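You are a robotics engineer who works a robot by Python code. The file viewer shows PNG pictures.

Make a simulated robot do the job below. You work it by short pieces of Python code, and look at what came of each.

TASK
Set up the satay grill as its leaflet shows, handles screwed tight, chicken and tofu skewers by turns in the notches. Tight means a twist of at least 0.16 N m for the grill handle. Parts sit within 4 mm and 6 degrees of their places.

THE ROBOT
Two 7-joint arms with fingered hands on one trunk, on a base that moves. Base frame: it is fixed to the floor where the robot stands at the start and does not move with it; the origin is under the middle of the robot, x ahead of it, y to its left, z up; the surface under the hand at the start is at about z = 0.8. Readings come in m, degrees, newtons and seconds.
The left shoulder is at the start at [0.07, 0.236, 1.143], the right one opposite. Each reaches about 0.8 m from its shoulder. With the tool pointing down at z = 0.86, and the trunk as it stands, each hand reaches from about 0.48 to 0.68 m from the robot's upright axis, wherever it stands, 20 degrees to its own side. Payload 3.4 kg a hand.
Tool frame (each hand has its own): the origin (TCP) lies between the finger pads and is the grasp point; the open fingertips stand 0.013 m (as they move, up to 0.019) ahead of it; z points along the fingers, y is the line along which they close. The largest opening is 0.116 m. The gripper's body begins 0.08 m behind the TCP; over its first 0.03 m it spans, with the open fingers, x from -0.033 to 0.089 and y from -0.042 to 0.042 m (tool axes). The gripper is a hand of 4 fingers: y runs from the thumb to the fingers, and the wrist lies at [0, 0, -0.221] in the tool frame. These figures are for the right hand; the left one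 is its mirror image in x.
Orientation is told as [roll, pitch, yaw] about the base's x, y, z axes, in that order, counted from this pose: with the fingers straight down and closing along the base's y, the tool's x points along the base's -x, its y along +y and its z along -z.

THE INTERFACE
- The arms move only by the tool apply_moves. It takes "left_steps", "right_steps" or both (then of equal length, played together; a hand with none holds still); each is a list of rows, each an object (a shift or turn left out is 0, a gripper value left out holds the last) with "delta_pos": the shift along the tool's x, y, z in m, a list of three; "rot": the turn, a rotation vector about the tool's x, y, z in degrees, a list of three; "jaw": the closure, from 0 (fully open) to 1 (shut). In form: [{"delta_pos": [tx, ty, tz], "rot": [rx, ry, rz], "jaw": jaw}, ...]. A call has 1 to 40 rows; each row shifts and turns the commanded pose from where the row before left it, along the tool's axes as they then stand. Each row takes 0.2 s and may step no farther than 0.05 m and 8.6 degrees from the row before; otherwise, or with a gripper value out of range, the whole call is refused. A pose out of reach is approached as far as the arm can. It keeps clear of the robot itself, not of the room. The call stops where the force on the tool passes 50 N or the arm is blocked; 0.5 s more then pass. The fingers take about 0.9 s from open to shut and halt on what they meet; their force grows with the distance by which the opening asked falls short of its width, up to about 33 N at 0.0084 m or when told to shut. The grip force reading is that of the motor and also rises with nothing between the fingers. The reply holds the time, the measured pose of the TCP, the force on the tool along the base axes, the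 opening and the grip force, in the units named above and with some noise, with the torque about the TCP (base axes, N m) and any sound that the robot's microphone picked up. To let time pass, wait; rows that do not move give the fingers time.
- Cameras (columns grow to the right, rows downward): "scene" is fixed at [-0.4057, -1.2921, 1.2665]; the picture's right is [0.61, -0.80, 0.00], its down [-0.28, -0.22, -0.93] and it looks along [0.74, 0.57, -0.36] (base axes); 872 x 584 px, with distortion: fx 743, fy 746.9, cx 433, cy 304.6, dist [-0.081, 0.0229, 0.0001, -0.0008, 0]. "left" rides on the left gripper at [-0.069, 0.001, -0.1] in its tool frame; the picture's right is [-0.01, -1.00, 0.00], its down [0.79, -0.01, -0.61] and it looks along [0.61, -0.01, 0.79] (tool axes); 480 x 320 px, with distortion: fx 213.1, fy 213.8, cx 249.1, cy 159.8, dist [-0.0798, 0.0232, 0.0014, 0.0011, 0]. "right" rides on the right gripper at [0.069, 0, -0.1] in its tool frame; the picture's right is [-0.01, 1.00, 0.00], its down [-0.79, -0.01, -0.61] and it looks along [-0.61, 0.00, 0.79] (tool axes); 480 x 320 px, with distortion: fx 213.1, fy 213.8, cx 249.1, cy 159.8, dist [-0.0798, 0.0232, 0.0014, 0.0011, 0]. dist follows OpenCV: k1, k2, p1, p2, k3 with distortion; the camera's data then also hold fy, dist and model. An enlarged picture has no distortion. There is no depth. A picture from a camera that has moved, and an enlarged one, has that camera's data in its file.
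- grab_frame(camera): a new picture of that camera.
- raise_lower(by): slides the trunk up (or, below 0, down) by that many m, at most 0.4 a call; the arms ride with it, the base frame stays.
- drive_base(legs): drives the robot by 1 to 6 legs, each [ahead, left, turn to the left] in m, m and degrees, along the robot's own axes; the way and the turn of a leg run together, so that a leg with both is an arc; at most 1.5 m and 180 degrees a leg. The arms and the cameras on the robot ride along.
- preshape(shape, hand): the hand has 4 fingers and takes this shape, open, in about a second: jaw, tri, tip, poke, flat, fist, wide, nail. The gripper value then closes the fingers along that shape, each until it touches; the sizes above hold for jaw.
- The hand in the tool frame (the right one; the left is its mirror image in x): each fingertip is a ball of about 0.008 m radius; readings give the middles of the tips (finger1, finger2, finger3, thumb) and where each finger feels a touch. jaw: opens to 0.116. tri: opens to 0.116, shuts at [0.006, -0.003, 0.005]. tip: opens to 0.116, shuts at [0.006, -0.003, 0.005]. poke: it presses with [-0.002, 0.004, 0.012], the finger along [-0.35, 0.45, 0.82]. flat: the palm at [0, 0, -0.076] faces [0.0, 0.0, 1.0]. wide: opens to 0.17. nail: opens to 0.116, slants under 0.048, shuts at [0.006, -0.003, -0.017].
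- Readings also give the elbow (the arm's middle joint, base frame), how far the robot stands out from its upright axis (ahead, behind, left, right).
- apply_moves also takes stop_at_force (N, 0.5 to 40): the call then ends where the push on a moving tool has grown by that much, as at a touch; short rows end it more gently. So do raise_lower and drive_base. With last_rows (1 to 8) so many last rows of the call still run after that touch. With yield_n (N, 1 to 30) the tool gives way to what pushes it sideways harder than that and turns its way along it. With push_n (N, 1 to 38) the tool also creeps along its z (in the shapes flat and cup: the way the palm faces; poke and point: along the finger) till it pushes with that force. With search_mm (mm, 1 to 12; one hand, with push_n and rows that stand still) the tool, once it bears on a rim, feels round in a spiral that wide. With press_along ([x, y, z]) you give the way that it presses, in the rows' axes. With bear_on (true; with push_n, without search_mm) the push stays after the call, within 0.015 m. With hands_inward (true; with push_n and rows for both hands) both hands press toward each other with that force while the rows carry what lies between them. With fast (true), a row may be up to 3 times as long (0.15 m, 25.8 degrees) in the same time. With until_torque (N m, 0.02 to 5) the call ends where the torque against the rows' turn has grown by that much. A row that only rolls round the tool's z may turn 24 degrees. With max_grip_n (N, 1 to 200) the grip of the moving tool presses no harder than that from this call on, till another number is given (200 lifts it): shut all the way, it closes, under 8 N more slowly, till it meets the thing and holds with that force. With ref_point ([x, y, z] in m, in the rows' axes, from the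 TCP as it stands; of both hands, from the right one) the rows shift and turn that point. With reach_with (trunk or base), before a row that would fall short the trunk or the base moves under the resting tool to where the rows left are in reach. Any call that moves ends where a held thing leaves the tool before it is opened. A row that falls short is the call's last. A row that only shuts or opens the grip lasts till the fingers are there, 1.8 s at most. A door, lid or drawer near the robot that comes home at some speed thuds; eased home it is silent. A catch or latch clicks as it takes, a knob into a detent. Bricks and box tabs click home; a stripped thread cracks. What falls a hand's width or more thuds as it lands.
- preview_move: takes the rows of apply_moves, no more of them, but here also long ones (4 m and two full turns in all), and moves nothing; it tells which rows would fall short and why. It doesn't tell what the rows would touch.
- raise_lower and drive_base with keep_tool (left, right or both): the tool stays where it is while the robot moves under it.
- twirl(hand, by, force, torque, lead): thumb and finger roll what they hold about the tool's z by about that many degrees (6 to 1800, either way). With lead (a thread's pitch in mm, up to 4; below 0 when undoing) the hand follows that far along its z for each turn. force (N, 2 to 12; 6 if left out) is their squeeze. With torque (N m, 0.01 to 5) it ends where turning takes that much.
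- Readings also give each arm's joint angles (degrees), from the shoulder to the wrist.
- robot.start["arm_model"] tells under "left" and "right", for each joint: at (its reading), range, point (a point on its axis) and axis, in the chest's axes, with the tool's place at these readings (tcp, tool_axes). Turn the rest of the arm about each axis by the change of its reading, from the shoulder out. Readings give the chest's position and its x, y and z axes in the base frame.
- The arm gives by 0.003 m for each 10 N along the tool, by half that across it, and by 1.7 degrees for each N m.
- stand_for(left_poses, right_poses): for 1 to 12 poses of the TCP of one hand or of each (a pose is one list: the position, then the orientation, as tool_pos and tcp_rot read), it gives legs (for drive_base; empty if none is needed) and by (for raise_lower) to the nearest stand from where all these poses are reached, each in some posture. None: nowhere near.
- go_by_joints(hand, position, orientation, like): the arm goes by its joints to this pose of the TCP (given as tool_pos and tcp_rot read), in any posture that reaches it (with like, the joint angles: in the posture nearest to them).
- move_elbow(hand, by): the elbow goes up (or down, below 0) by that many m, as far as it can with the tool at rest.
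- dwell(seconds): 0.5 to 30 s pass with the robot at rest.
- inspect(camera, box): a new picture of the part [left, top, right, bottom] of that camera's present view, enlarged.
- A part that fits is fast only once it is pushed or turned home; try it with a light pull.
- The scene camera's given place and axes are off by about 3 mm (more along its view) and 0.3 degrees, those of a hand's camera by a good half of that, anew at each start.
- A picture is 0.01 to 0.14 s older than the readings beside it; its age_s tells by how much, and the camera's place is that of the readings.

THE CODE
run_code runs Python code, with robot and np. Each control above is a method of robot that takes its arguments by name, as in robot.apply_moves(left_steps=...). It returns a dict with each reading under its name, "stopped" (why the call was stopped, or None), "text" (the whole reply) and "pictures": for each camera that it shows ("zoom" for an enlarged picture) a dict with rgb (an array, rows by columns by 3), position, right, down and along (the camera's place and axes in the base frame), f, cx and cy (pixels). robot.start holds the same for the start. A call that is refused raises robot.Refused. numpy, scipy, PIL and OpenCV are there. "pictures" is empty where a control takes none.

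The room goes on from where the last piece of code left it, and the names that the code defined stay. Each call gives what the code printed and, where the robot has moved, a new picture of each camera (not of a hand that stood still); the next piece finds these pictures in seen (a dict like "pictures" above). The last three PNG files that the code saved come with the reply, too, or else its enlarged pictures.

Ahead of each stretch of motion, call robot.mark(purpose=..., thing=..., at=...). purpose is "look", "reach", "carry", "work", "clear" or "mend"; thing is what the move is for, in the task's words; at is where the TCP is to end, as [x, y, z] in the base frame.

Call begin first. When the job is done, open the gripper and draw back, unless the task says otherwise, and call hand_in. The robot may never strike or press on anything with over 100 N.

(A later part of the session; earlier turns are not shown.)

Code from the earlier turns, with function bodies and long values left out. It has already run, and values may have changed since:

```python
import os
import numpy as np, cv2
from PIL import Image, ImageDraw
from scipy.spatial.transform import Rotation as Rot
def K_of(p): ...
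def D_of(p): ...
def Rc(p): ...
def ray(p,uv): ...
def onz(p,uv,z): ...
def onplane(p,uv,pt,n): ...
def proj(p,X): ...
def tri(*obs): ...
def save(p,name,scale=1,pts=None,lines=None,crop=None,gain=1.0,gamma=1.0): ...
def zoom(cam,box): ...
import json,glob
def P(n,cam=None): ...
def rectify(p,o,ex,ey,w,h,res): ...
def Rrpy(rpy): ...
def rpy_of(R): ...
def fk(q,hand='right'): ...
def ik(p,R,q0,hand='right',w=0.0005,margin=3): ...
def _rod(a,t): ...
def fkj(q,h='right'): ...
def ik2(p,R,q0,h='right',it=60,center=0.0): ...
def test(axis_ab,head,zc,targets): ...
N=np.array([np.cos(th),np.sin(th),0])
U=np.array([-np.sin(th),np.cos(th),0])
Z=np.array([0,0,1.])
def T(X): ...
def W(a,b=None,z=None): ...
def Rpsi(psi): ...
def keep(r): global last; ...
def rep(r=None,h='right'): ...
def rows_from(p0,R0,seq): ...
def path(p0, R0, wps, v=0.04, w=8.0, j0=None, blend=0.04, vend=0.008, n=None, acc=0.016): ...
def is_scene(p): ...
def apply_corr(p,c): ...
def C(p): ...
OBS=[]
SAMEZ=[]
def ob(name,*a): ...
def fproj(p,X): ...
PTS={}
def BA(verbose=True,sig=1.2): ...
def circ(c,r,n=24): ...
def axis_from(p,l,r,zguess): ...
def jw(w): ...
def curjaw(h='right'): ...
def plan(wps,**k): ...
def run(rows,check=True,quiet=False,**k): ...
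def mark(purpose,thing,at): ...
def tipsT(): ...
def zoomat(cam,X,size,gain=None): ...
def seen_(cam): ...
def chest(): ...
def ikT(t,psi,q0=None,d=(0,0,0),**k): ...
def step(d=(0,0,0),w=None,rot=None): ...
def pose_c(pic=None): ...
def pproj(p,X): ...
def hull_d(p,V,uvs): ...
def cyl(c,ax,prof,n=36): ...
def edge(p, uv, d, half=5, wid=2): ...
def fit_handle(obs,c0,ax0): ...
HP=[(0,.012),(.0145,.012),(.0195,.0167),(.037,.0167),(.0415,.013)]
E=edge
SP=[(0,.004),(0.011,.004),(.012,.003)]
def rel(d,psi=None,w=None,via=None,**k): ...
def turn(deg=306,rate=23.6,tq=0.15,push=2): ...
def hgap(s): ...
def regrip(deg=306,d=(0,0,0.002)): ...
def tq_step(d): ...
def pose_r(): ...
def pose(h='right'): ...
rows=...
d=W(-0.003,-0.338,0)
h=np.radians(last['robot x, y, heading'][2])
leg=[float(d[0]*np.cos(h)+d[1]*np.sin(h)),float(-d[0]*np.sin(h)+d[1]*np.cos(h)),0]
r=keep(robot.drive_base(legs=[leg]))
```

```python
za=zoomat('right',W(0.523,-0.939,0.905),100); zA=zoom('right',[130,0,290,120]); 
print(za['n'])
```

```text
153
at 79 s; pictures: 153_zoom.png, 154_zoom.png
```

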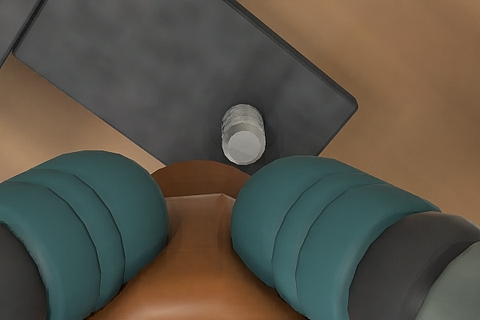

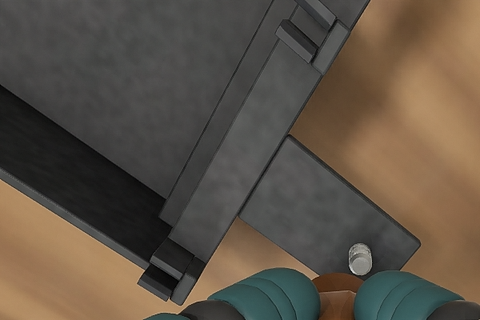

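```python
ob('studRt',(153,(244,147)),(150,(417.5,453.5)),(147,(230,271)))
ob('studRb',(153,(242,123.5)),(150,(412,519.5)),(147,(213.5,254)))
ob('cA',(121,(466,129)));ob('cD',(121,(459,244)));ob('c1tip',(121,(297,62)))
SAMEZ.append(['studLb','studRb'])
BA(); 
c150,c153=C(150),C(153)
p,R=pose_c()
obs=[(c150,'n',[E(c150,(313,140),(1,0),3),E(c150,(311,172),(1,0),3),E(c150,(481,135),(1,0),3),E(c150,(478,175),(1,0),3),E(c150,(400,228),(0,1),4)]),
     (c150,'h',[E(c150,(516,92),(1,0),3)]),
     (c153,'n',[E(c153,(200,160),(0,1),3),E(c153,(165,166),(-.5,-1),3),E(c153,(240,170),(.5,-1),3)]),(c153,'h',[E(c153,(200,195),(0,1),3)])]
hb,hax=fit_handle(obs,p+R@[0,0,0.032],-R[:,2])
print('bottom',T(hb),'axis',T(hax),'in tool',R.T@(hb-p),R.T@hax)
sR=PTS['studRb']; print(T(sR),T(PTS['studRt']))
save(c150,'a.png',1,lines=cyl(hb,hax,HP)+cyl(sR,Z,SP))
save(c153,'b.png',2,lines=cyl(hb,hax,HP)+cyl(sR,Z,SP))
```

```text
scene [ 0.1824 -1.6597 -2.0349] [-0.1181 -0.0964 -0.2544] right [1.5145 0.1641 2.5305] [-0.0217 -0.0891 -0.0448] rms 0.5470055687090689
sd [1.3537 1.2711 1.6192] [0.0593 0.0683 0.0731] [0.5623 0.7622 0.6111] [0.1026 0.0764 0.0693]
c1end [ 0.535  -0.4733  0.8172] [(0.2, -0.3), (0.0, -0.9), (0.1, 0.0)]
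c1tip [ 0.5335 -0.2883  0.8172] [(-0.4, 0.1), (0.2, 0.9), (-1.1, -0.9)]
c2tip [ 0.5398 -0.1033  0.8172] [(-0.0, 0.6), (-1.3, -0.6)]
c3end [ 0.71   -0.326   0.8172] [(0.2, -0.2), (0.2, -0.5)]
c3tip [ 0.7085 -0.1413  0.8172] [(-0.5, 0.3), (-0.2, 0.7), (-0.4, -0.1)]
cA [ 0.5279 -0.1556  0.8364] [(0.0, 0.1), (-0.4, 0.5), (0.5, -0.2)]
cB [0.584  0.0309 0.8364] [(-0.0, 0.4), (0.0, 0.4), (0.1, -0.1)]
cC [0.639  0.0619 0.8364] [(0.3, -0.0), (0.3, -0.2), (0.2, 0.2)]
cD [0.6348 0.011  0.8364] [(0.6, 0.7), (0.5, -0.0), (-0.8, -0.2), (-0.0, 0.0)]
cE [ 0.8025 -0.2807  0.8365] [(0.2, 0.3), (0.8, -0.4), (-0.1, -0.0)]
f0_0 [ 0.434  -0.1632  1.1123] [(0.0, -0.2)]
f0_1 [ 0.4686 -0.1492  1.1116] [(0.1, 0.1)]
f0_2 [ 0.5184 -0.2713  1.1116] [(0.0, 0.1)]
f0_3 [ 0.4839 -0.2862  1.1116] [(-0.1, 0.1)]
f1_0 [ 0.634  -0.1027  0.932 ] [(-0.0, -0.0)]
f1_1 [ 0.6325 -0.0647  0.9319] [(0.0, 0.1)]
f1_2 [ 0.7138 -0.0657  0.9319] [(-0.1, 0.0)]
f1_3 [ 0.7141 -0.1034  0.933 ] [(-0.1, -0.1)]
matc [ 0.5    -0.4866  0.8121] [(-0.2, 0.0), (0.2, 0.0)]
peg2 [ 0.6051 -0.1232  0.8359] [(0.1, 0.1), (0.1, 0.0)]
studLb [ 0.5196 -0.5236  0.8856] [(0.2, 0.1), (-0.1, -0.3)]
studRb [ 0.5238 -0.9393  0.8857] [(0.3, 0.2), (-0.2, -0.1), (-0.1, -4.2)]
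studRt [ 0.5237 -0.9393  0.8974] [(-0.4, -0.1), (0.4, 0.1), (-0.1, 0.4)]
t1end [ 0.6729 -0.1174  0.8172] [(0.2, 0.1), (0.6, 0.8), (0.5, -0.3)]
t1tip [ 0.6746 -0.302   0.8172] [(-0.4, -0.4), (-0.9, -0.1), (0.1, 0.6)]
t2end [ 0.7407 -0.31    0.8172] [(0.2, 0.1), (0.6, -0.5)]
t2tip [ 0.7373 -0.1254  0.8172] [(0.0, -0.2), (-0.3, 0.6), (0.4, -0.0)]
t3end [0.7271 0.075  0.8172] [(-0.1, -0.3), (1.6, -0.2), (0.3, 0.1)]
t3tip [ 0.7139 -0.1093  0.8171] [(-0.2, -0.1), (-0.7, 0.1), (-1.3, -0.5), (-0.5, -0.1)]
res [-0.3  0.1 -0.3 -0.8 -0.  -0.   0.2 -1.1  1.1 -0.1 -0.9 -0.1  0.5  0.3 -0.3]
bottom [ 0.5213 -0.9314  0.9404] axis [-0.0502 -0.0283  1.    ] in tool [ 0.0029 -0.001   0.0334] [-0.052  -0.0109 -1.0002]
[ 0.5238 -0.9393  0.8857] [ 0.5237 -0.9393  0.8974]
at 79 s; pictures: a.png, b.png
```

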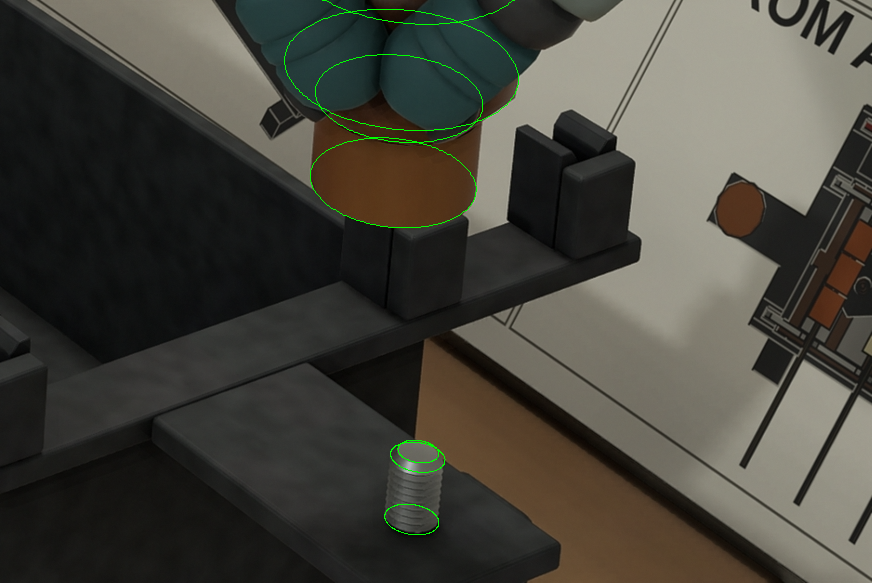

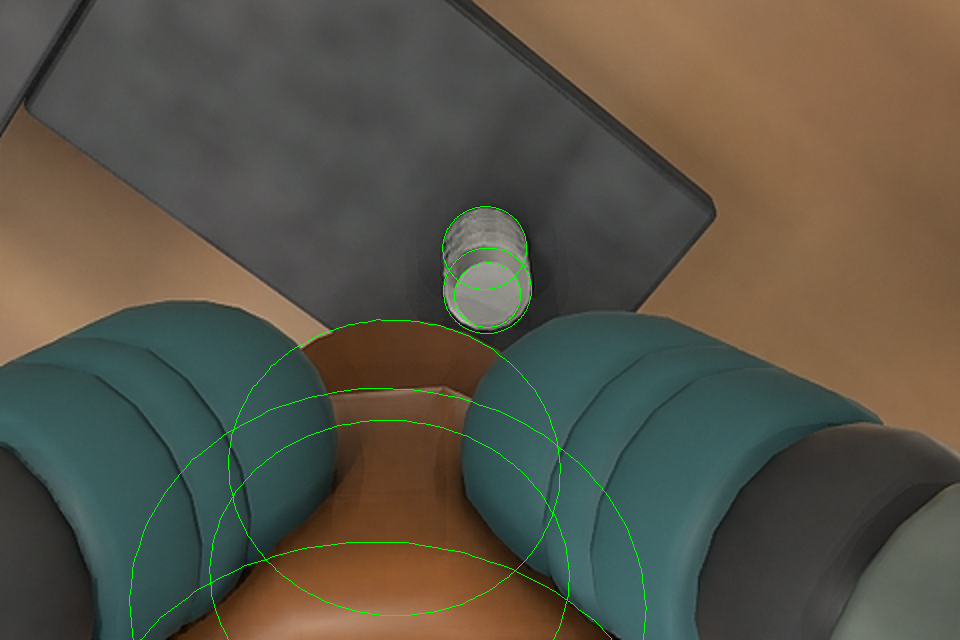

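```python
OBS[:]=[o for o in OBS if not(o[0]=='studRb' and o[2][0]==213.5)]
hbt=R.T@(hb-p)
run(rel((0.0024,-0.0079,-0.039),via=(0.0024,-0.0079,-0.02),v=0.015))
zb=zoomat('scene',W(0.523,-0.939,0.915),145)
p2,R2=pose_c(); hb2=p2+R2@hbt; print(T(p2),T(pose_r()[0]),T(hb2))
save(zb,'a.png',1,lines=cyl(hb2,hax,HP[:2])+cyl(sR,Z,SP))
```

```text
t 80.9 stop None T [ 0.5222 -0.9427  0.9349] rp,psi [  -0.2    0.3 -141.7] F [-0.8  0.   0.2] M [-0.008  0.018 -0.01 ] w 0.0112 g 13.9
  q [-55.5, 63.5, 83.9, 66.8, -114.1, 106.3, -157.9] elbow [ 0.276 -0.775  1.084] chest z 1.1394
  | right_touch: [[0.0156, 0.0087, 0.0026], [-0.0138, 0.005, 0.0042], [-0.0153, -0.0064, 0.0048], [0.0145, -0.009, 0.0029]]
  | right joints allow a turn about the tool's z of: [330.0, -10.0]
[ 0.5218 -0.9417  0.9347] [ 0.5222 -0.9427  0.9349] [ 0.5236 -0.9389  0.9014]
at 81 s; pictures: scene, right, a.png
```

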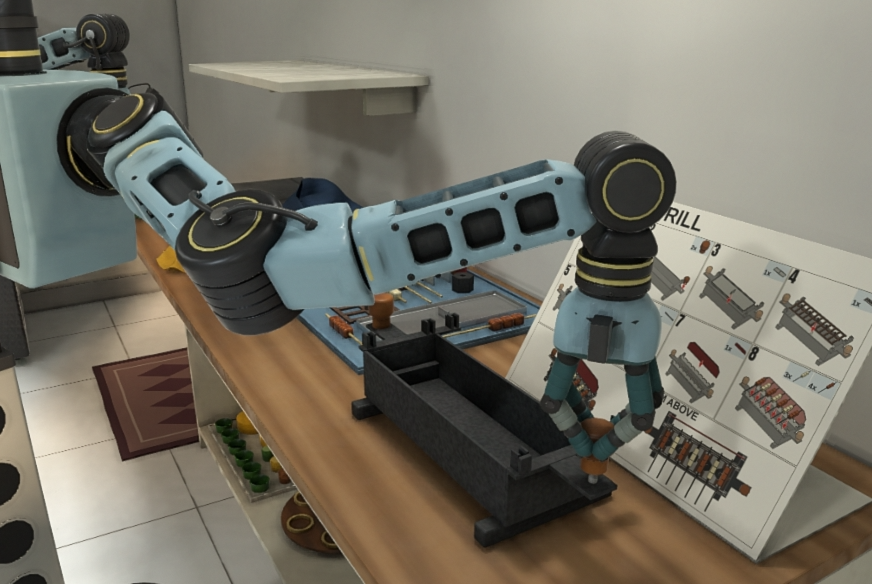

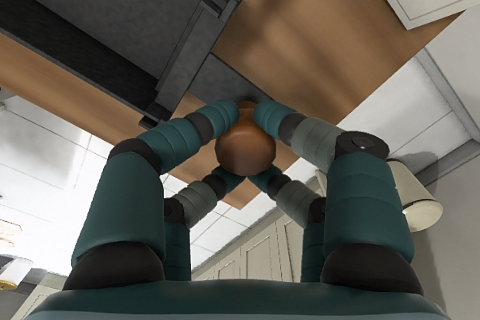

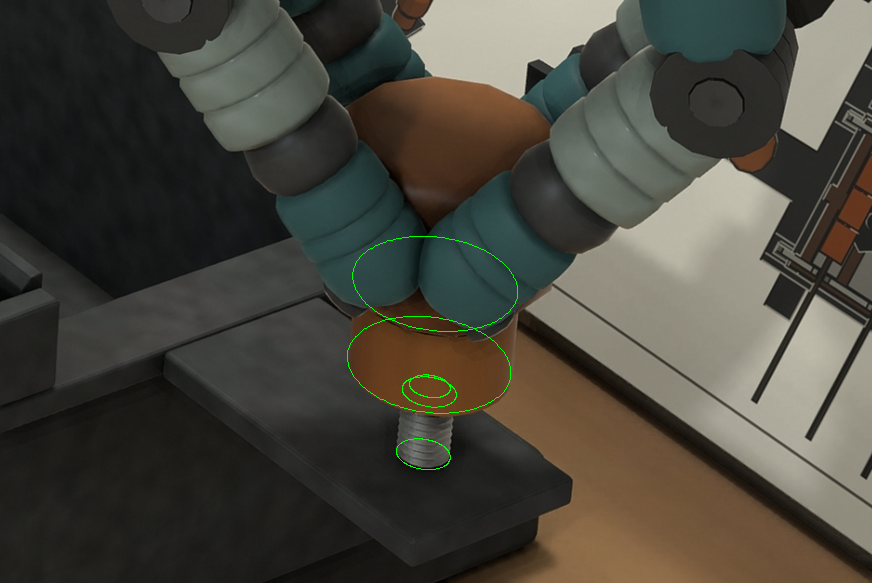

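```python
rows=[step((0,0,-0.002))]*4+[step((0.0004,0.0007,-0.002))]*3+[step((0,0,-0.002))]*2
run(rows,check=False,stop_at_force=3)
print(T(pose()[0])); hgap(sR);
```

```text
t 82.8 stop stopped in row 7 (right hand): the force on the tool changed by as much as was asked; the commanded pose now lies on the row's line, as far along as the tool got T [ 0.5226 -0.9419  0.9246] rp,psi [  -0.1    0.  -141.7] F [ 1.5 -0.5  0.2] M [-0.13  0.13 -0.02] w 0.0115 g 13.8
  q [-55.3, 62.8, 82.1, 67.5, -113.8, 105.0, -157.4] elbow [ 0.274 -0.775  1.08 ] chest z 1.1393
  | right_touch: [[0.0154, 0.009, 0.0028], [-0.0142, 0.0054, 0.0055], [-0.0138, -0.0058, 0.0053], [0.0151, -0.0094, 0.0026]]
  | right joints allow a turn about the tool's z of: [330.0, -10.0]
  | stopped in row 7 (right hand): the force on the tool changed by as much as was asked; the commanded pose now lies on the row's line, as far along as the tool got
[ 0.5225 -0.9413  0.925 ]
at 83 s; pictures: scene, right, a.png
```

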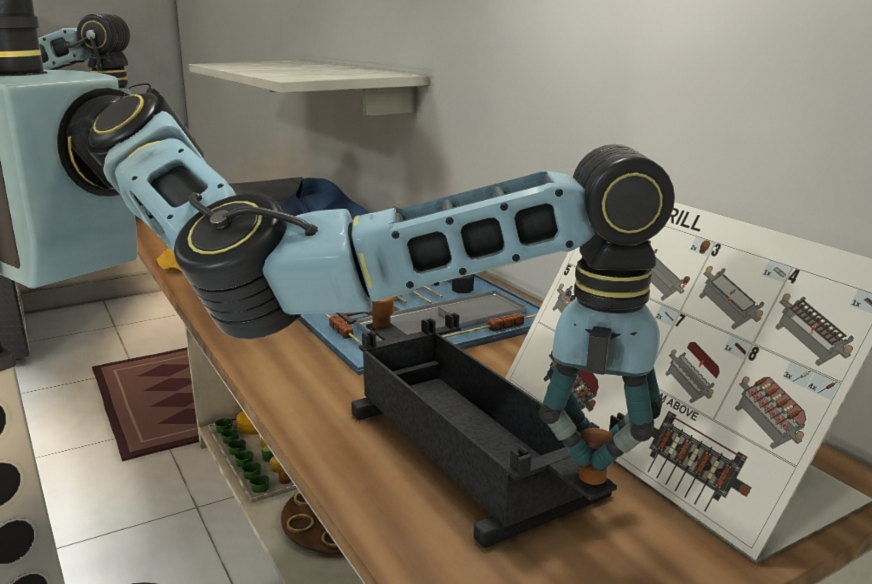

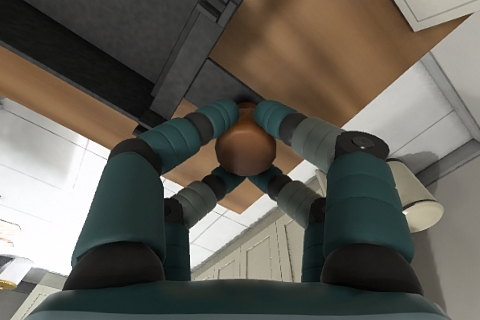

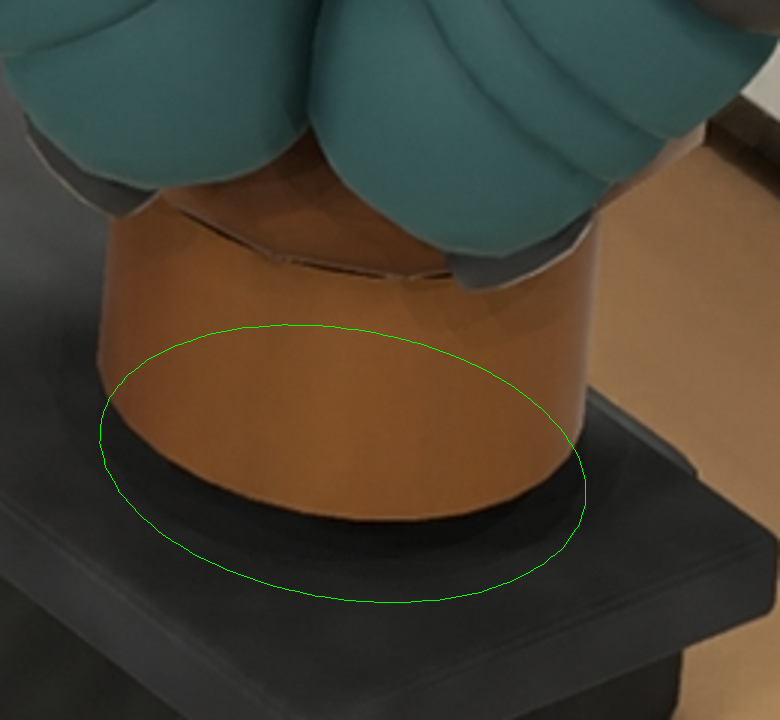

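```python
mark('work','grill handle',(0.5237,-0.9393,0.92))
s=step((0.0008,0.0012,0)); s['rot']=[0,0,8]
rows=[s]+[{'rot':[0,0,23.8]}]*12+[{'rot':[0,0,14]}]
r=run(rows,check=False,push_n=2.5,until_torque=0.15,max_grip_n=18); hgap(sR); print(T(pose()[0]))
```

```text
t 86.3 stop None T [ 0.5239 -0.9401  0.9243] rp,psi [  0.2  -0.3 -89.6] F [ 1.9 -2.5  2.8] M [-0.299  0.017  0.04 ] w 0.0116 g 18.6
  q [-22.2, 59.3, 75.5, 67.8, -140.9, 116.1, 141.2] elbow [ 0.31  -0.752  1.034] chest z 1.1394
  | right_touch: [[0.0145, 0.0093, 0.0033], [-0.0135, 0.0058, 0.0061], [-0.0141, -0.0059, 0.0068], [0.0149, -0.0092, 0.003]]
  | right joints allow a turn about the tool's z of: [30.0, -320.0]
[ 0.5238 -0.9404  0.924 ]
at 86 s; pictures: scene, right, a.png
```

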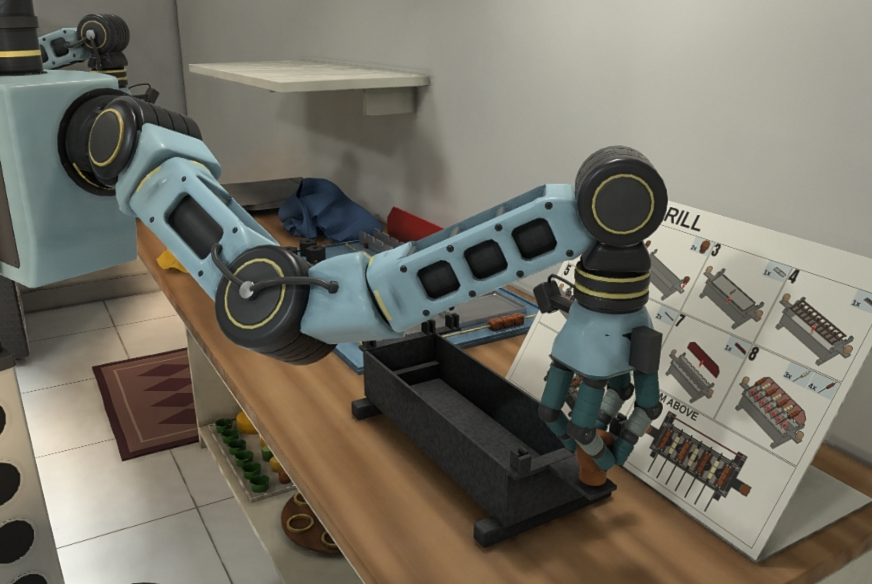

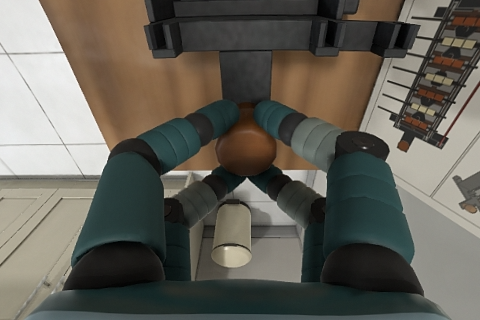

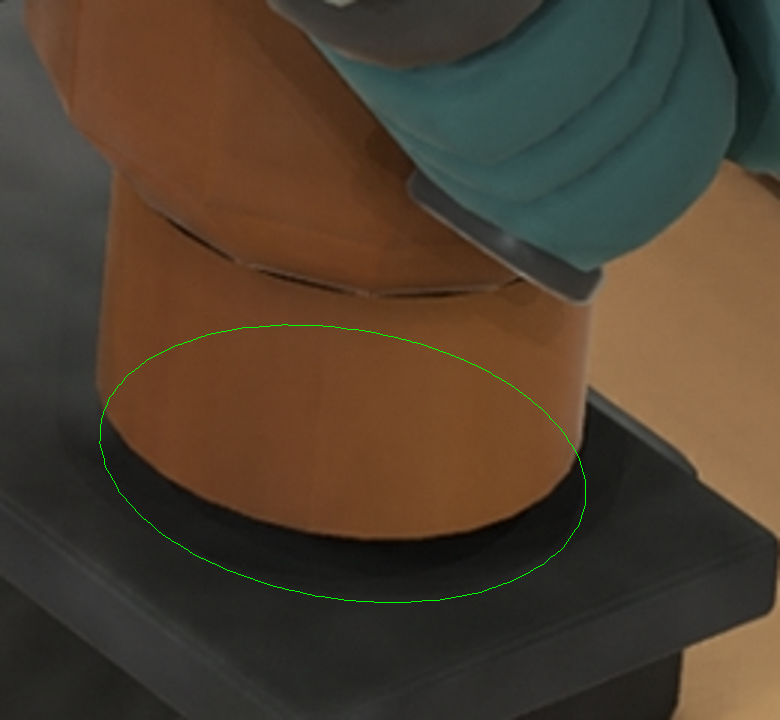

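```python
zA=zoom('right',[120,0,240,80]); zB=zoom('right',[300,0,430,87])
for k in range(3):
    regrip(d=(0,0.0003 if k==0 else 0,0.002))
    r=turn(rate=23.6 if k<2 else 20,tq=0.13)
    if r['stopped']: break
hgap(sR);
```

```text
t 95.7 stop None T [ 0.5236 -0.9396  0.9216] rp,psi [  0.1  -0.1 -89.3] F [ 2.4 -0.5  2.8] M [-0.045  0.003  0.01 ] w 0.0099 g 18.2
  q [-21.6, 59.0, 75.2, 67.9, -141.2, 116.3, 140.9] elbow [ 0.31  -0.751  1.028] chest z 1.141
  | right_touch: [[0.0141, 0.0053, 0.0035], [-0.0154, 0.0078, 0.0036], [-0.0147, -0.009, 0.0029], [0.0158, -0.0024, 0.0008]]
  | right joints allow a turn about the tool's z of: [30.0, -320.0]
t 104.6 stop None T [ 0.5237 -0.9394  0.9216] rp,psi [  0.3   0.2 -89.6] F [ 3.6 -4.2  0.6] M [ 0.048 -0.012  0.01 ] w 0.0118 g 18.2
  q [-22.6, 59.4, 75.8, 67.7, -140.2, 116.3, 141.4] elbow [ 0.313 -0.751  1.028] chest z 1.1379
  | right_touch: [[0.0146, 0.0083, 0.0047], [-0.0142, 0.0077, 0.0033], [-0.0138, -0.0073, 0.003], [0.0164, -0.0078, 0.0031]]
  | right joints allow a turn about the tool's z of: [30.0, -320.0]
t 114.0 stop None T [ 0.5232 -0.9401  0.9212] rp,psi [ -0.1   0.2 -89.4] F [ 1.1 -3.1  1.6] M [-0.054 -0.001  0.05 ] w 0.0104 g 17.6
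  q [-23.3, 59.8, 75.7, 67.4, -139.6, 116.3, 141.5] elbow [ 0.312 -0.753  1.033] chest z 1.1363
  | right_touch: [[0.0135, 0.0089, 0.0026], [-0.0141, 0.0068, 0.0025], [-0.014, -0.0063, 0.0045], [0.0157, -0.0061, 0.0032]]
  | right joints allow a turn about the tool's z of: [30.0, -320.0]
at 114 s; pictures: scene, a.png
```

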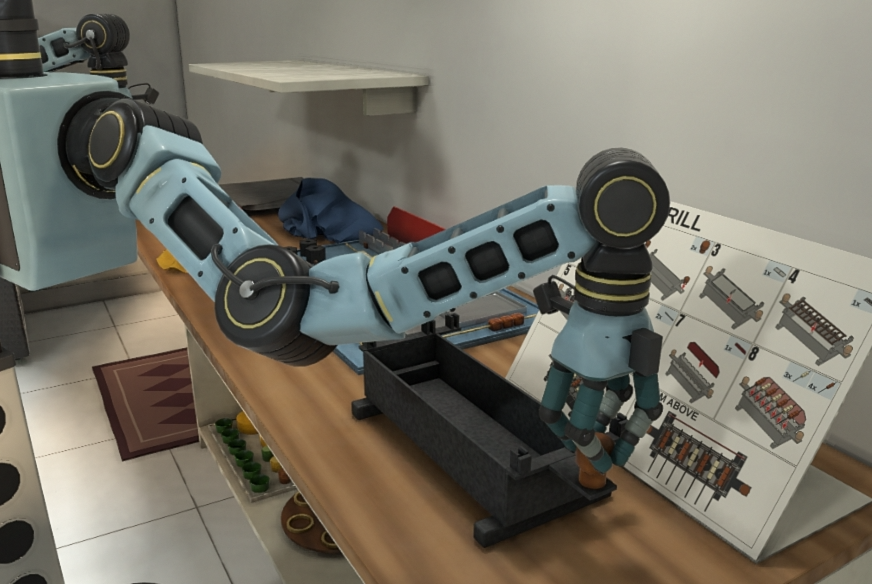

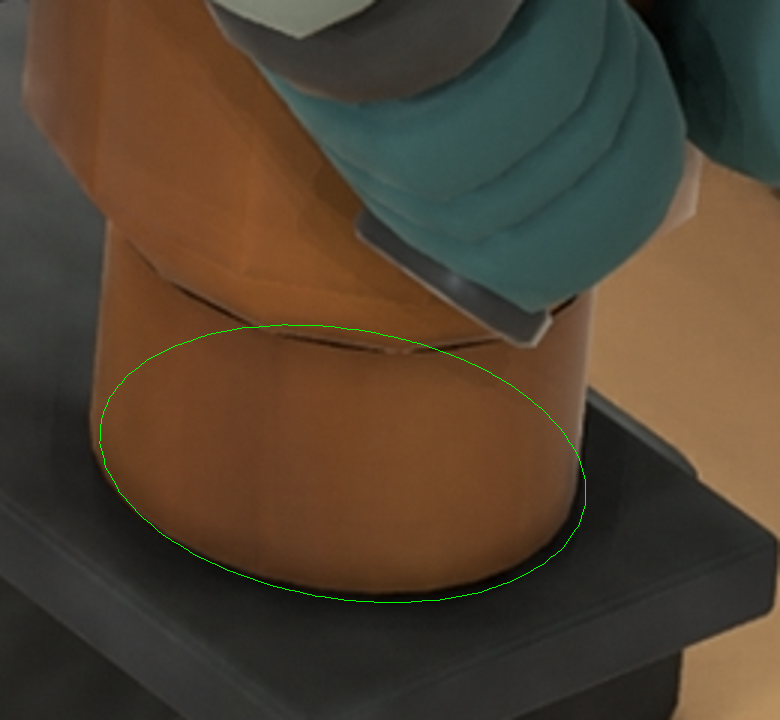

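```python
regrip(deg=260,d=(0.0005,-0.0007,0.0))
rows=[{'rot':[0,0,10]}]+[{'rot':[0,0,18]}]*7+[{'rot':[0,0,12]}]*2+[{'rot':[0,0,6]}]*3+[{'rot':[0,0,3]}]*26
r=run(rows,check=False,push_n=2,until_torque=0.17)
for i in range(12):
    r=tq_step(2.0)
    if r['right_ft_torque'][2]>=0.235: break
hgap(sR);
```

```text
t 125.1 stop stopped in row 21 (right hand): the torque grew by the amount asked; the commanded pose is now the measured one T [ 0.5233 -0.9391  0.9199] rp,psi [  0.1   0.1 -26.9] F [1.4 1.9 1.9] M [ 0.013 -0.005 -0.01 ] w 0.0114 g 18.0
  q [-25.7, 59.7, 75.5, 67.4, -137.2, 114.8, 80.1] elbow [ 0.306 -0.754  1.035] chest z 1.138
  | right_touch: [[0.0158, 0.0063, 0.0026], [-0.0137, 0.008, 0.0027], [-0.0149, -0.0091, 0.0028], [0.0158, -0.0058, 0.002]]
  | right joints allow a turn about the tool's z of: [90.0, -260.0]
  | stopped in row 21 (right hand): the torque grew by the amount asked; the commanded pose is now the measured one
psi -28.7 M [-0.03, -0.04, 0.16] F [2.1, 0.5, 2.8] g 17.7 ['left_mean force: [0.3, -0.17, 0.0]', 'right_mean force: [0.98, 0.41, 2.28]']
psi -30.8 M [-0.02, -0.01, 0.22] F [1.5, 0.4, 1.6] g 18.2 ['left_mean force: [0.41, 0.08, -0.35]', 'right_mean force: [1.44, 0.01, 2.69]']
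psi -32.7 M [0.02, -0.06, 0.25] F [1.4, 2.1, 0.9] g 18.0 ['left_mean force: [-0.24, -0.04, -0.09]', 'right_mean force: [1.59, 2.15, -0.25]']
at 127 s; pictures: scene, right, a.png
```

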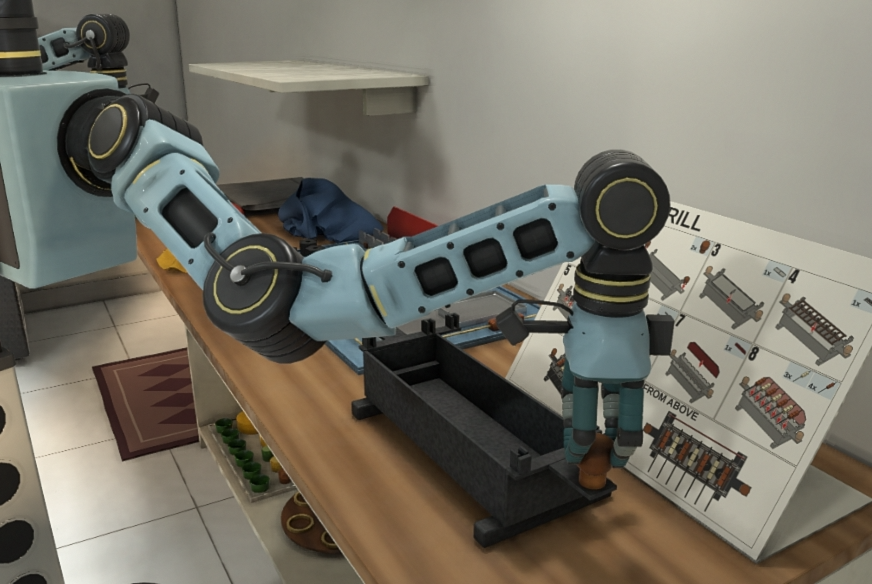

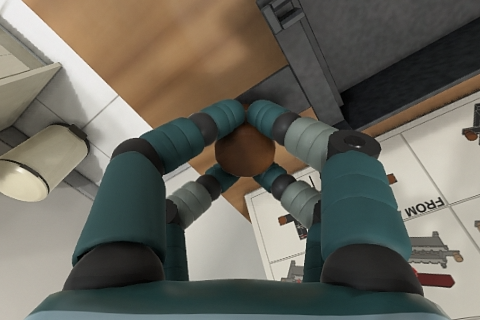

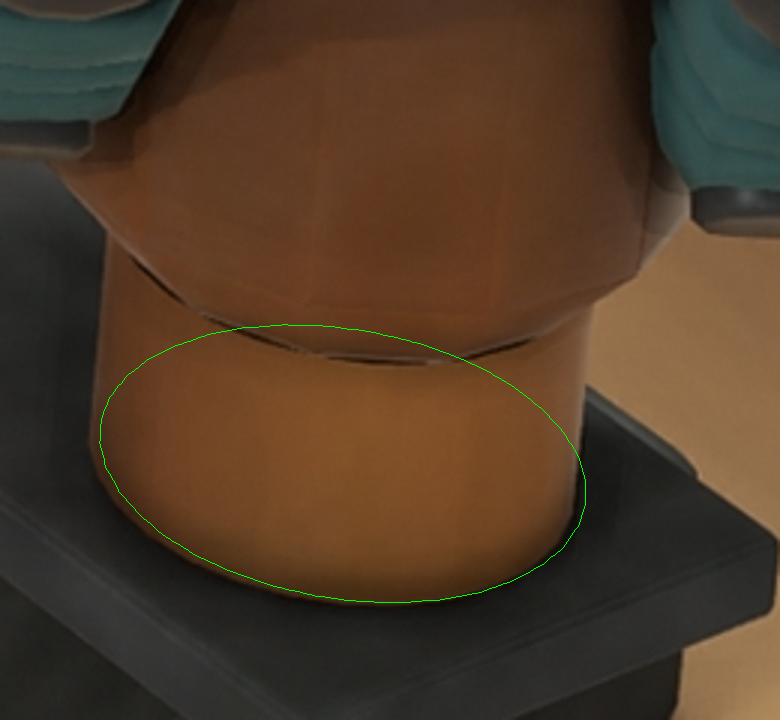

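```python
c119,c25,c31=C(119),C(25),C(31)
print('tab +b top',T(tri((c119,(357,168)),(c25,(165,297)))[0]),tri((c119,(357,168)),(c25,(165,297)))[1])
print('tab -b top',T(tri((c119,(299.5,158)),(c25,(213,327)))[0]),tri((c119,(299.5,158)),(c25,(213,327)))[1])
print('tab bottom',T(onplane(c25,(160,340),W(0.6965,0,0),N)),T(onplane(c119,(296,130),W(0.6965,0,0),N)),T(onplane(c119,(353,142),W(0.6965,0,0),N)))
za=zoom('right',[260,0,420,107]); print(os.listdir('pics')[-1], sorted(glob.glob('pics/*zoom.png'))[-8:])
def ortho(pics,a0,a1,b0,b1,z,res=0.0003,name='o.png',gain=1.3,grid=0.01):
    w=int((b1-b0)/res);h=int((a1-a0)/res);ims=[]
    for p in pics:
        im=rectify(p,W(a1,b1,z),-U,-N,w,h,res); im=Image.fromarray(np.clip(im*gain,0,255).astype(np.uint8));d=ImageDraw.Draw(im)
        for b in np.arange(np.ceil(b0/grid),b1/grid)*grid:
            x=(b1-b)/res;d.line([x,0,x,8],fill=(0,255,0))
            if round(b/grid)%2==0:d.text((x-12,10),'%.2f'%b,fill=(0,255,0))
        for a in np.arange(np.ceil(a0/grid),a1/grid)*grid:
            y=(a1-a)/res;d.line([0,y,8,y],fill=(0,255,0))
            if round(a/grid)%2==0:d.text((10,y-5),'%.2f'%a,fill=(0,255,0))
        ims.append(np.array(im))
    Image.fromarray(np.concatenate(ims,1 if w<h else 0)).save(name)
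    print(name,'x->b=%.4f-%.5f*x, y->a=%.4f-%.5f*y'%(b1,res,a1,res),'size',w,h)
ortho([C(9),c119,C(17)],0.54,0.86,-0.46,-0.32,0.819,res=0.0004)
```

```text
tab +b top [ 0.6998 -0.3703  0.8271] [0.5, 0.5]
tab -b top [ 0.6992 -0.4008  0.8285] [0.36, 0.36]
tab bottom [ 0.6965 -0.3735  0.8149] [ 0.6965 -0.4025  0.8161] [ 0.6965 -0.3718  0.8148]
031_zoom.png ['pics/161_zoom.png', 'pics/170_zoom.png', 'pics/175_zoom.png', 'pics/178_zoom.png', 'pics/179_zoom.png', 'pics/190_zoom.png', 'pics/199_zoom.png', 'pics/201_zoom.png']
o.png x->b=-0.3200-0.00040*x, y->a=0.8600-0.00040*y size 350 799
at 127 s; pictures: o.png
```

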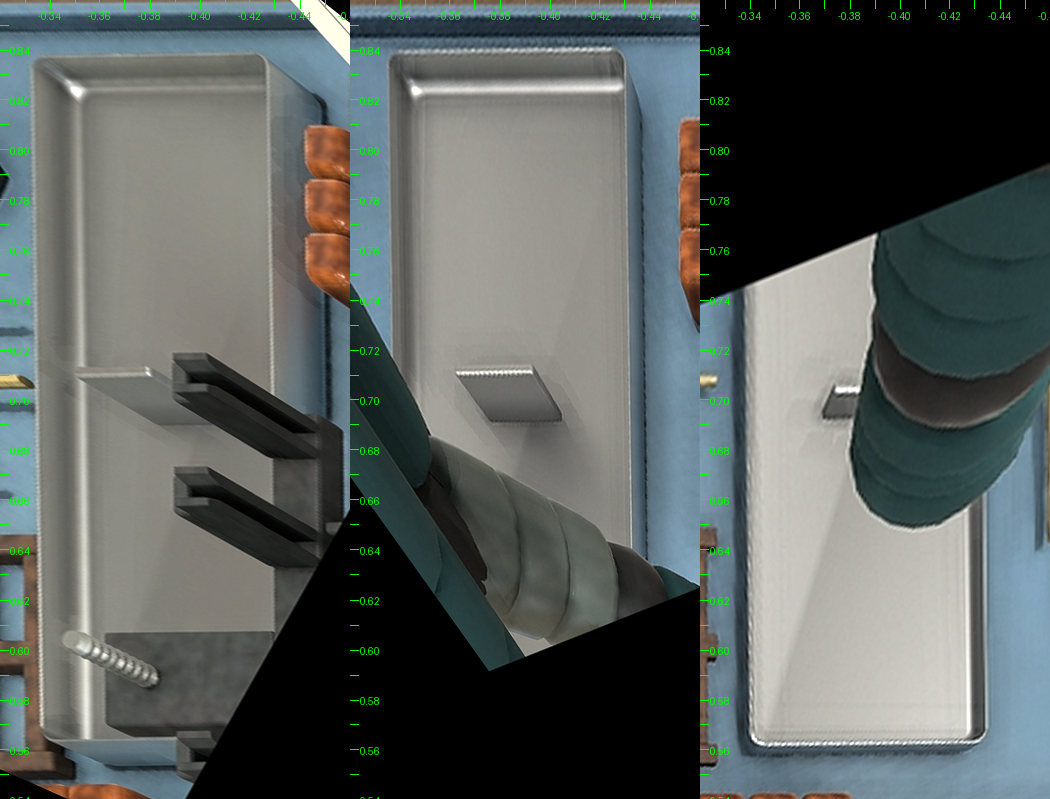

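```python
def Rt(psi,tilt=0): return Rpsi(psi)@Rot.from_euler('y',tilt,degrees=True).as_matrix()
G1=np.array([0.019,0,0.004])
def wp(X,R,w=None,G=None):
    if np.isscalar(R): R=Rpsi(R)
    X=np.array(X,float)
    return (X if G is None else X-T(R@G),R,w)
def gpos(G): 
    p,R=pose(); return T(p+R@G)
t=T(pose()[0])
mark('clear','grill handle',(t[0],t[1],0.965))
run([{'jaw':jw(0.036)}]+rel((0,0,0.042),v=0.025,vend=0.012),check=False,quiet=True)
tab=np.array([0.6995,-0.3855,0.8225])
mark('reach','tray',wp(tab,Rt(91,-15),G=G1)[0])
rows=plan([wp((0.55,-0.78,0.985),5,0.036),wp((0.63,-0.50,0.985),Rt(65,-10),0.025),wp(tab+[0,0,0.09],Rt(91,-15),0.02,G1),wp(tab+[0,0,0.045],Rt(91,-15),0.02,G1)],blend=0.06)
run(rows); print(gpos(G1))
za=zoomat('right',W(tab),200); zb=zoomat('scene',W(tab)+[0,0,0.015],145)
```

```text
t 135.5 stop None T [ 0.7    -0.3652  0.8781] rp,psi [ -0.2 -15.1  90.8] F [ 0.5  1.  -0.6] M [0.015 0.017 0.01 ] w 0.0201 g 0.1
  q [-61.7, 131.7, 39.9, 86.8, -55.5, 53.7, 40.7] elbow [ 0.493 -0.613  1.214] chest z 1.1416
  | right joints allow a turn about the tool's z of: [140.0, -210.0]
[ 0.7004 -0.3821  0.8692]
at 136 s; pictures: scene, right, 211_zoom.png, 213_zoom.png
```

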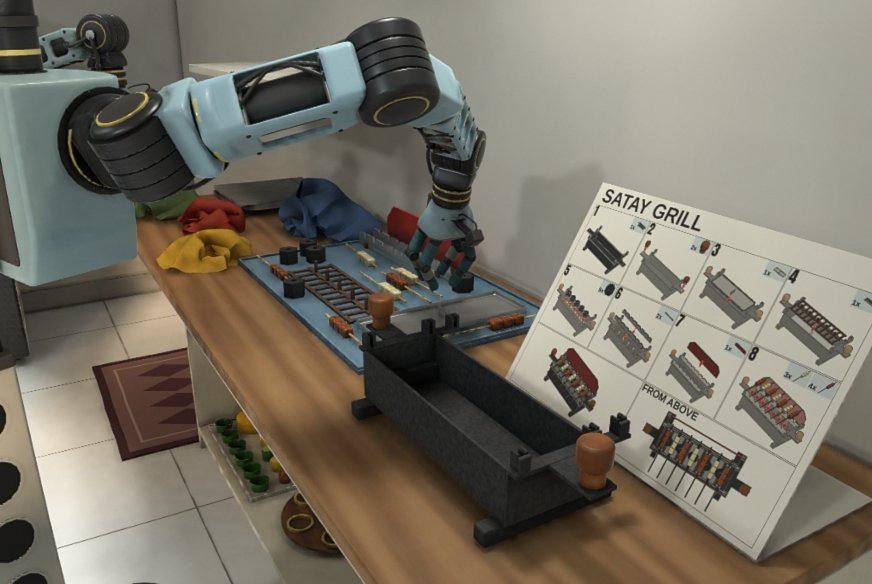

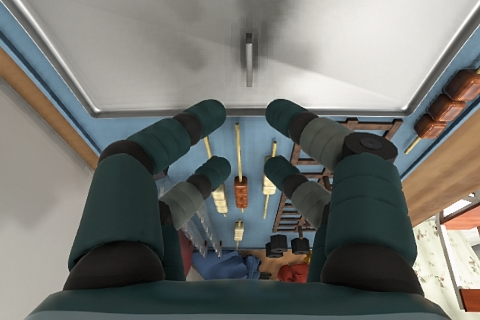

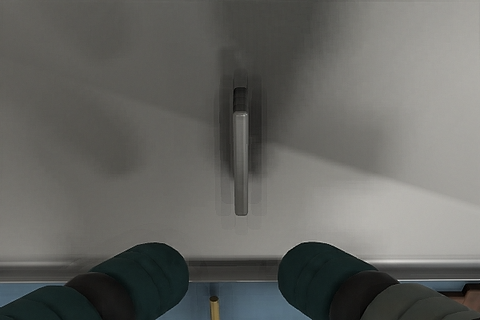

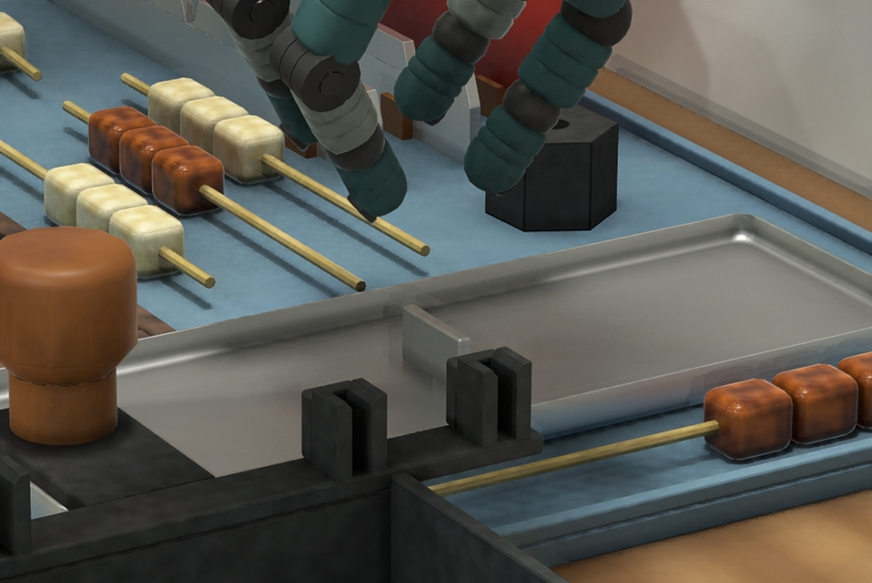

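```python
c211,c213=C(211),C(213); Rr=C(seen_('right'))
for a,b in (((241,214),(409,306)),((240.5,113),(464,338))):
    X,e=tri((c211,a),(c213,b));print(T(X),e)
print(T(onplane(c211,(240,88),W(0,-0.4005,0),U)))
zA=zoom('right',[0,20,160,127]); zB=zoom('right',[340,20,480,127])
ortho([Rr,C(9)],0.54,0.86,-0.46,-0.32,0.8205,res=0.0004,gain=1)
```

```text
[ 0.6992 -0.3713  0.8282] [0.03, 0.03]
[ 0.6993 -0.4003  0.8287] [0.11, 0.11]
[ 0.6996 -0.4005  0.8142]
o.png x->b=-0.3200-0.00040*x, y->a=0.8600-0.00040*y size 350 799
at 136 s; pictures: o.png
```

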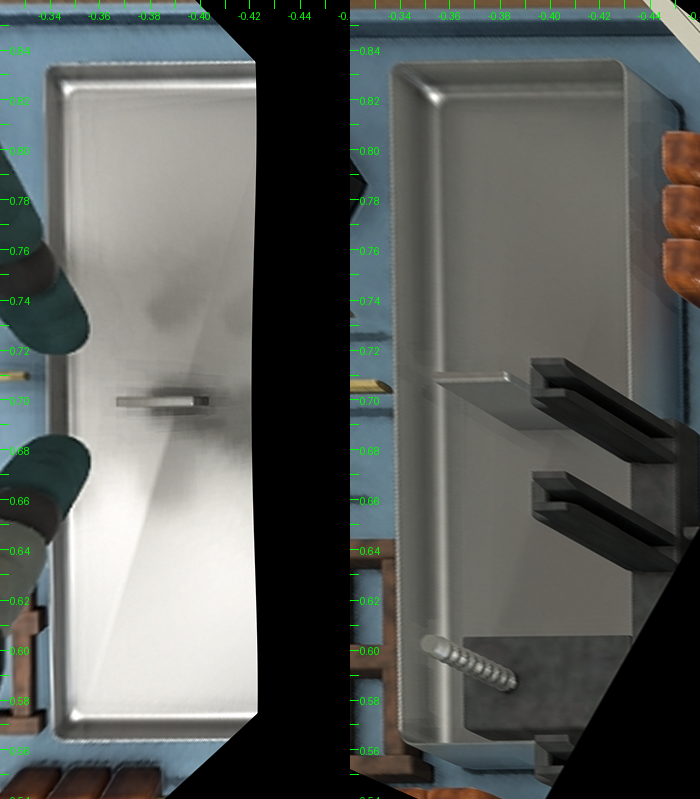

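```python
def tool_ray(n,uv):
    raw=P(n);p,R=pose_c(raw);o,d=ray(C(n),uv);return R.T@(o-p),R.T@d
# near fingertip ball centres (picked as outline minus radius)
for n,pairs in ((54,[((151,84),(310,84)),((168,208),(298,208))]),(135,[((151,91),(316,91)),((168,216),(303,216))]),(211,[((188,272),(278,272))])):
    for k,(a,b) in enumerate(pairs):
        out=[]
        for uv in (a,b):
            o,d=tool_ray(n,uv); X=o+d*(0.005-o[2])/d[2]; out.append(X)
        print(n,k,out[0],out[1],'mid',(out[0]+out[1])/2)
print(last['right_fingertips'])
p,R=pose(); save(c213,'a.png',2,crop=(250,0,620,260),pts=p+np.array(last['right_fingertips'])@R.T)
p,R=pose_c(); save(c211,'b.png',2,pts=p+np.array(last['right_fingertips'])@R.T)
```

```text
54 0 [ 0.0181 -0.0183  0.005 ] [0.0178 0.0175 0.005 ] mid [ 0.018  -0.0004  0.005 ]
54 1 [-0.0181 -0.0179  0.005 ] [-0.0184  0.0171  0.005 ] mid [-0.0183 -0.0004  0.005 ]
135 0 [ 0.0191 -0.0187  0.005 ] [0.0188 0.0183 0.005 ] mid [ 0.0189 -0.0002  0.005 ]
135 1 [-0.0171 -0.0185  0.005 ] [-0.0175  0.0178  0.005 ] mid [-0.0173 -0.0003  0.005 ]
211 0 [ 0.0201 -0.0108  0.005 ] [0.0199 0.0099 0.005 ] mid [ 0.02   -0.0005  0.005 ]
[[0.0185, 0.0183, 0.005], [-0.0197, 0.0185, 0.005], [-0.0185, -0.0173, 0.0049], [0.0185, -0.019, 0.0055]]
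at 136 s; pictures: a.png, b.png
```

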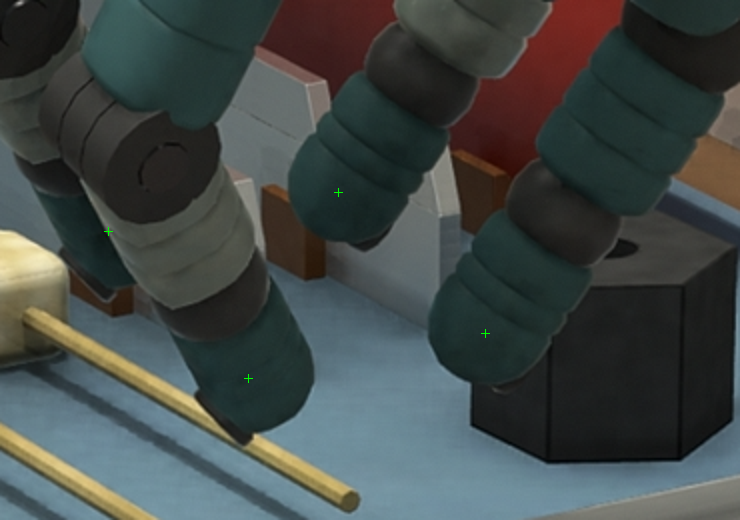

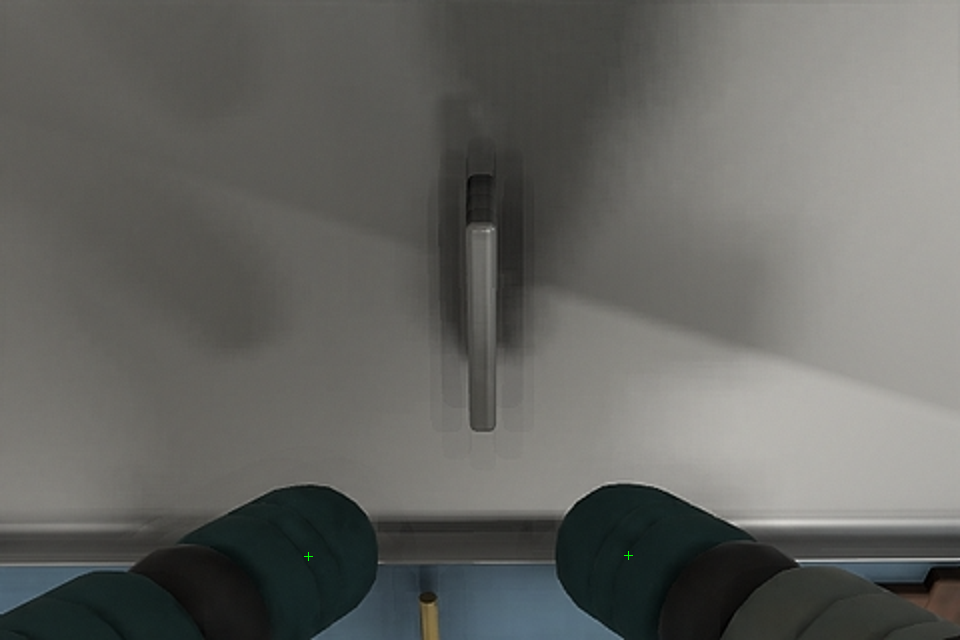

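```python
tab=np.array([0.6993,-0.3858,0.8237])
rows=plan([wp(tab+[0,0,0.02],Rt(90.6,-15),0.016,G1),wp(tab,Rt(90.6,-15),0.016,G1)],v=0.015)
run(rows); print(gpos(G1))
za=zoomat('right',W(tab),160); zb=zoomat('scene',W(tab)+[0,0,0.015],145)
```

```text
t 136.8 stop None T [ 0.6987 -0.3682  0.8322] rp,psi [ -0.2 -15.1  90.8] F [0.6 0.9 0.5] M [ 0.005  0.013 -0.03 ] w 0.0153 g 0.0
  q [-67.3, 133.0, 38.5, 85.4, -55.5, 47.8, 39.0] elbow [ 0.5   -0.605  1.199] chest z 1.1416
  | right joints allow a turn about the tool's z of: [150.0, -210.0]
[ 0.6989 -0.3854  0.8232]
at 137 s; pictures: scene, right, 225_zoom.png, 227_zoom.png
```

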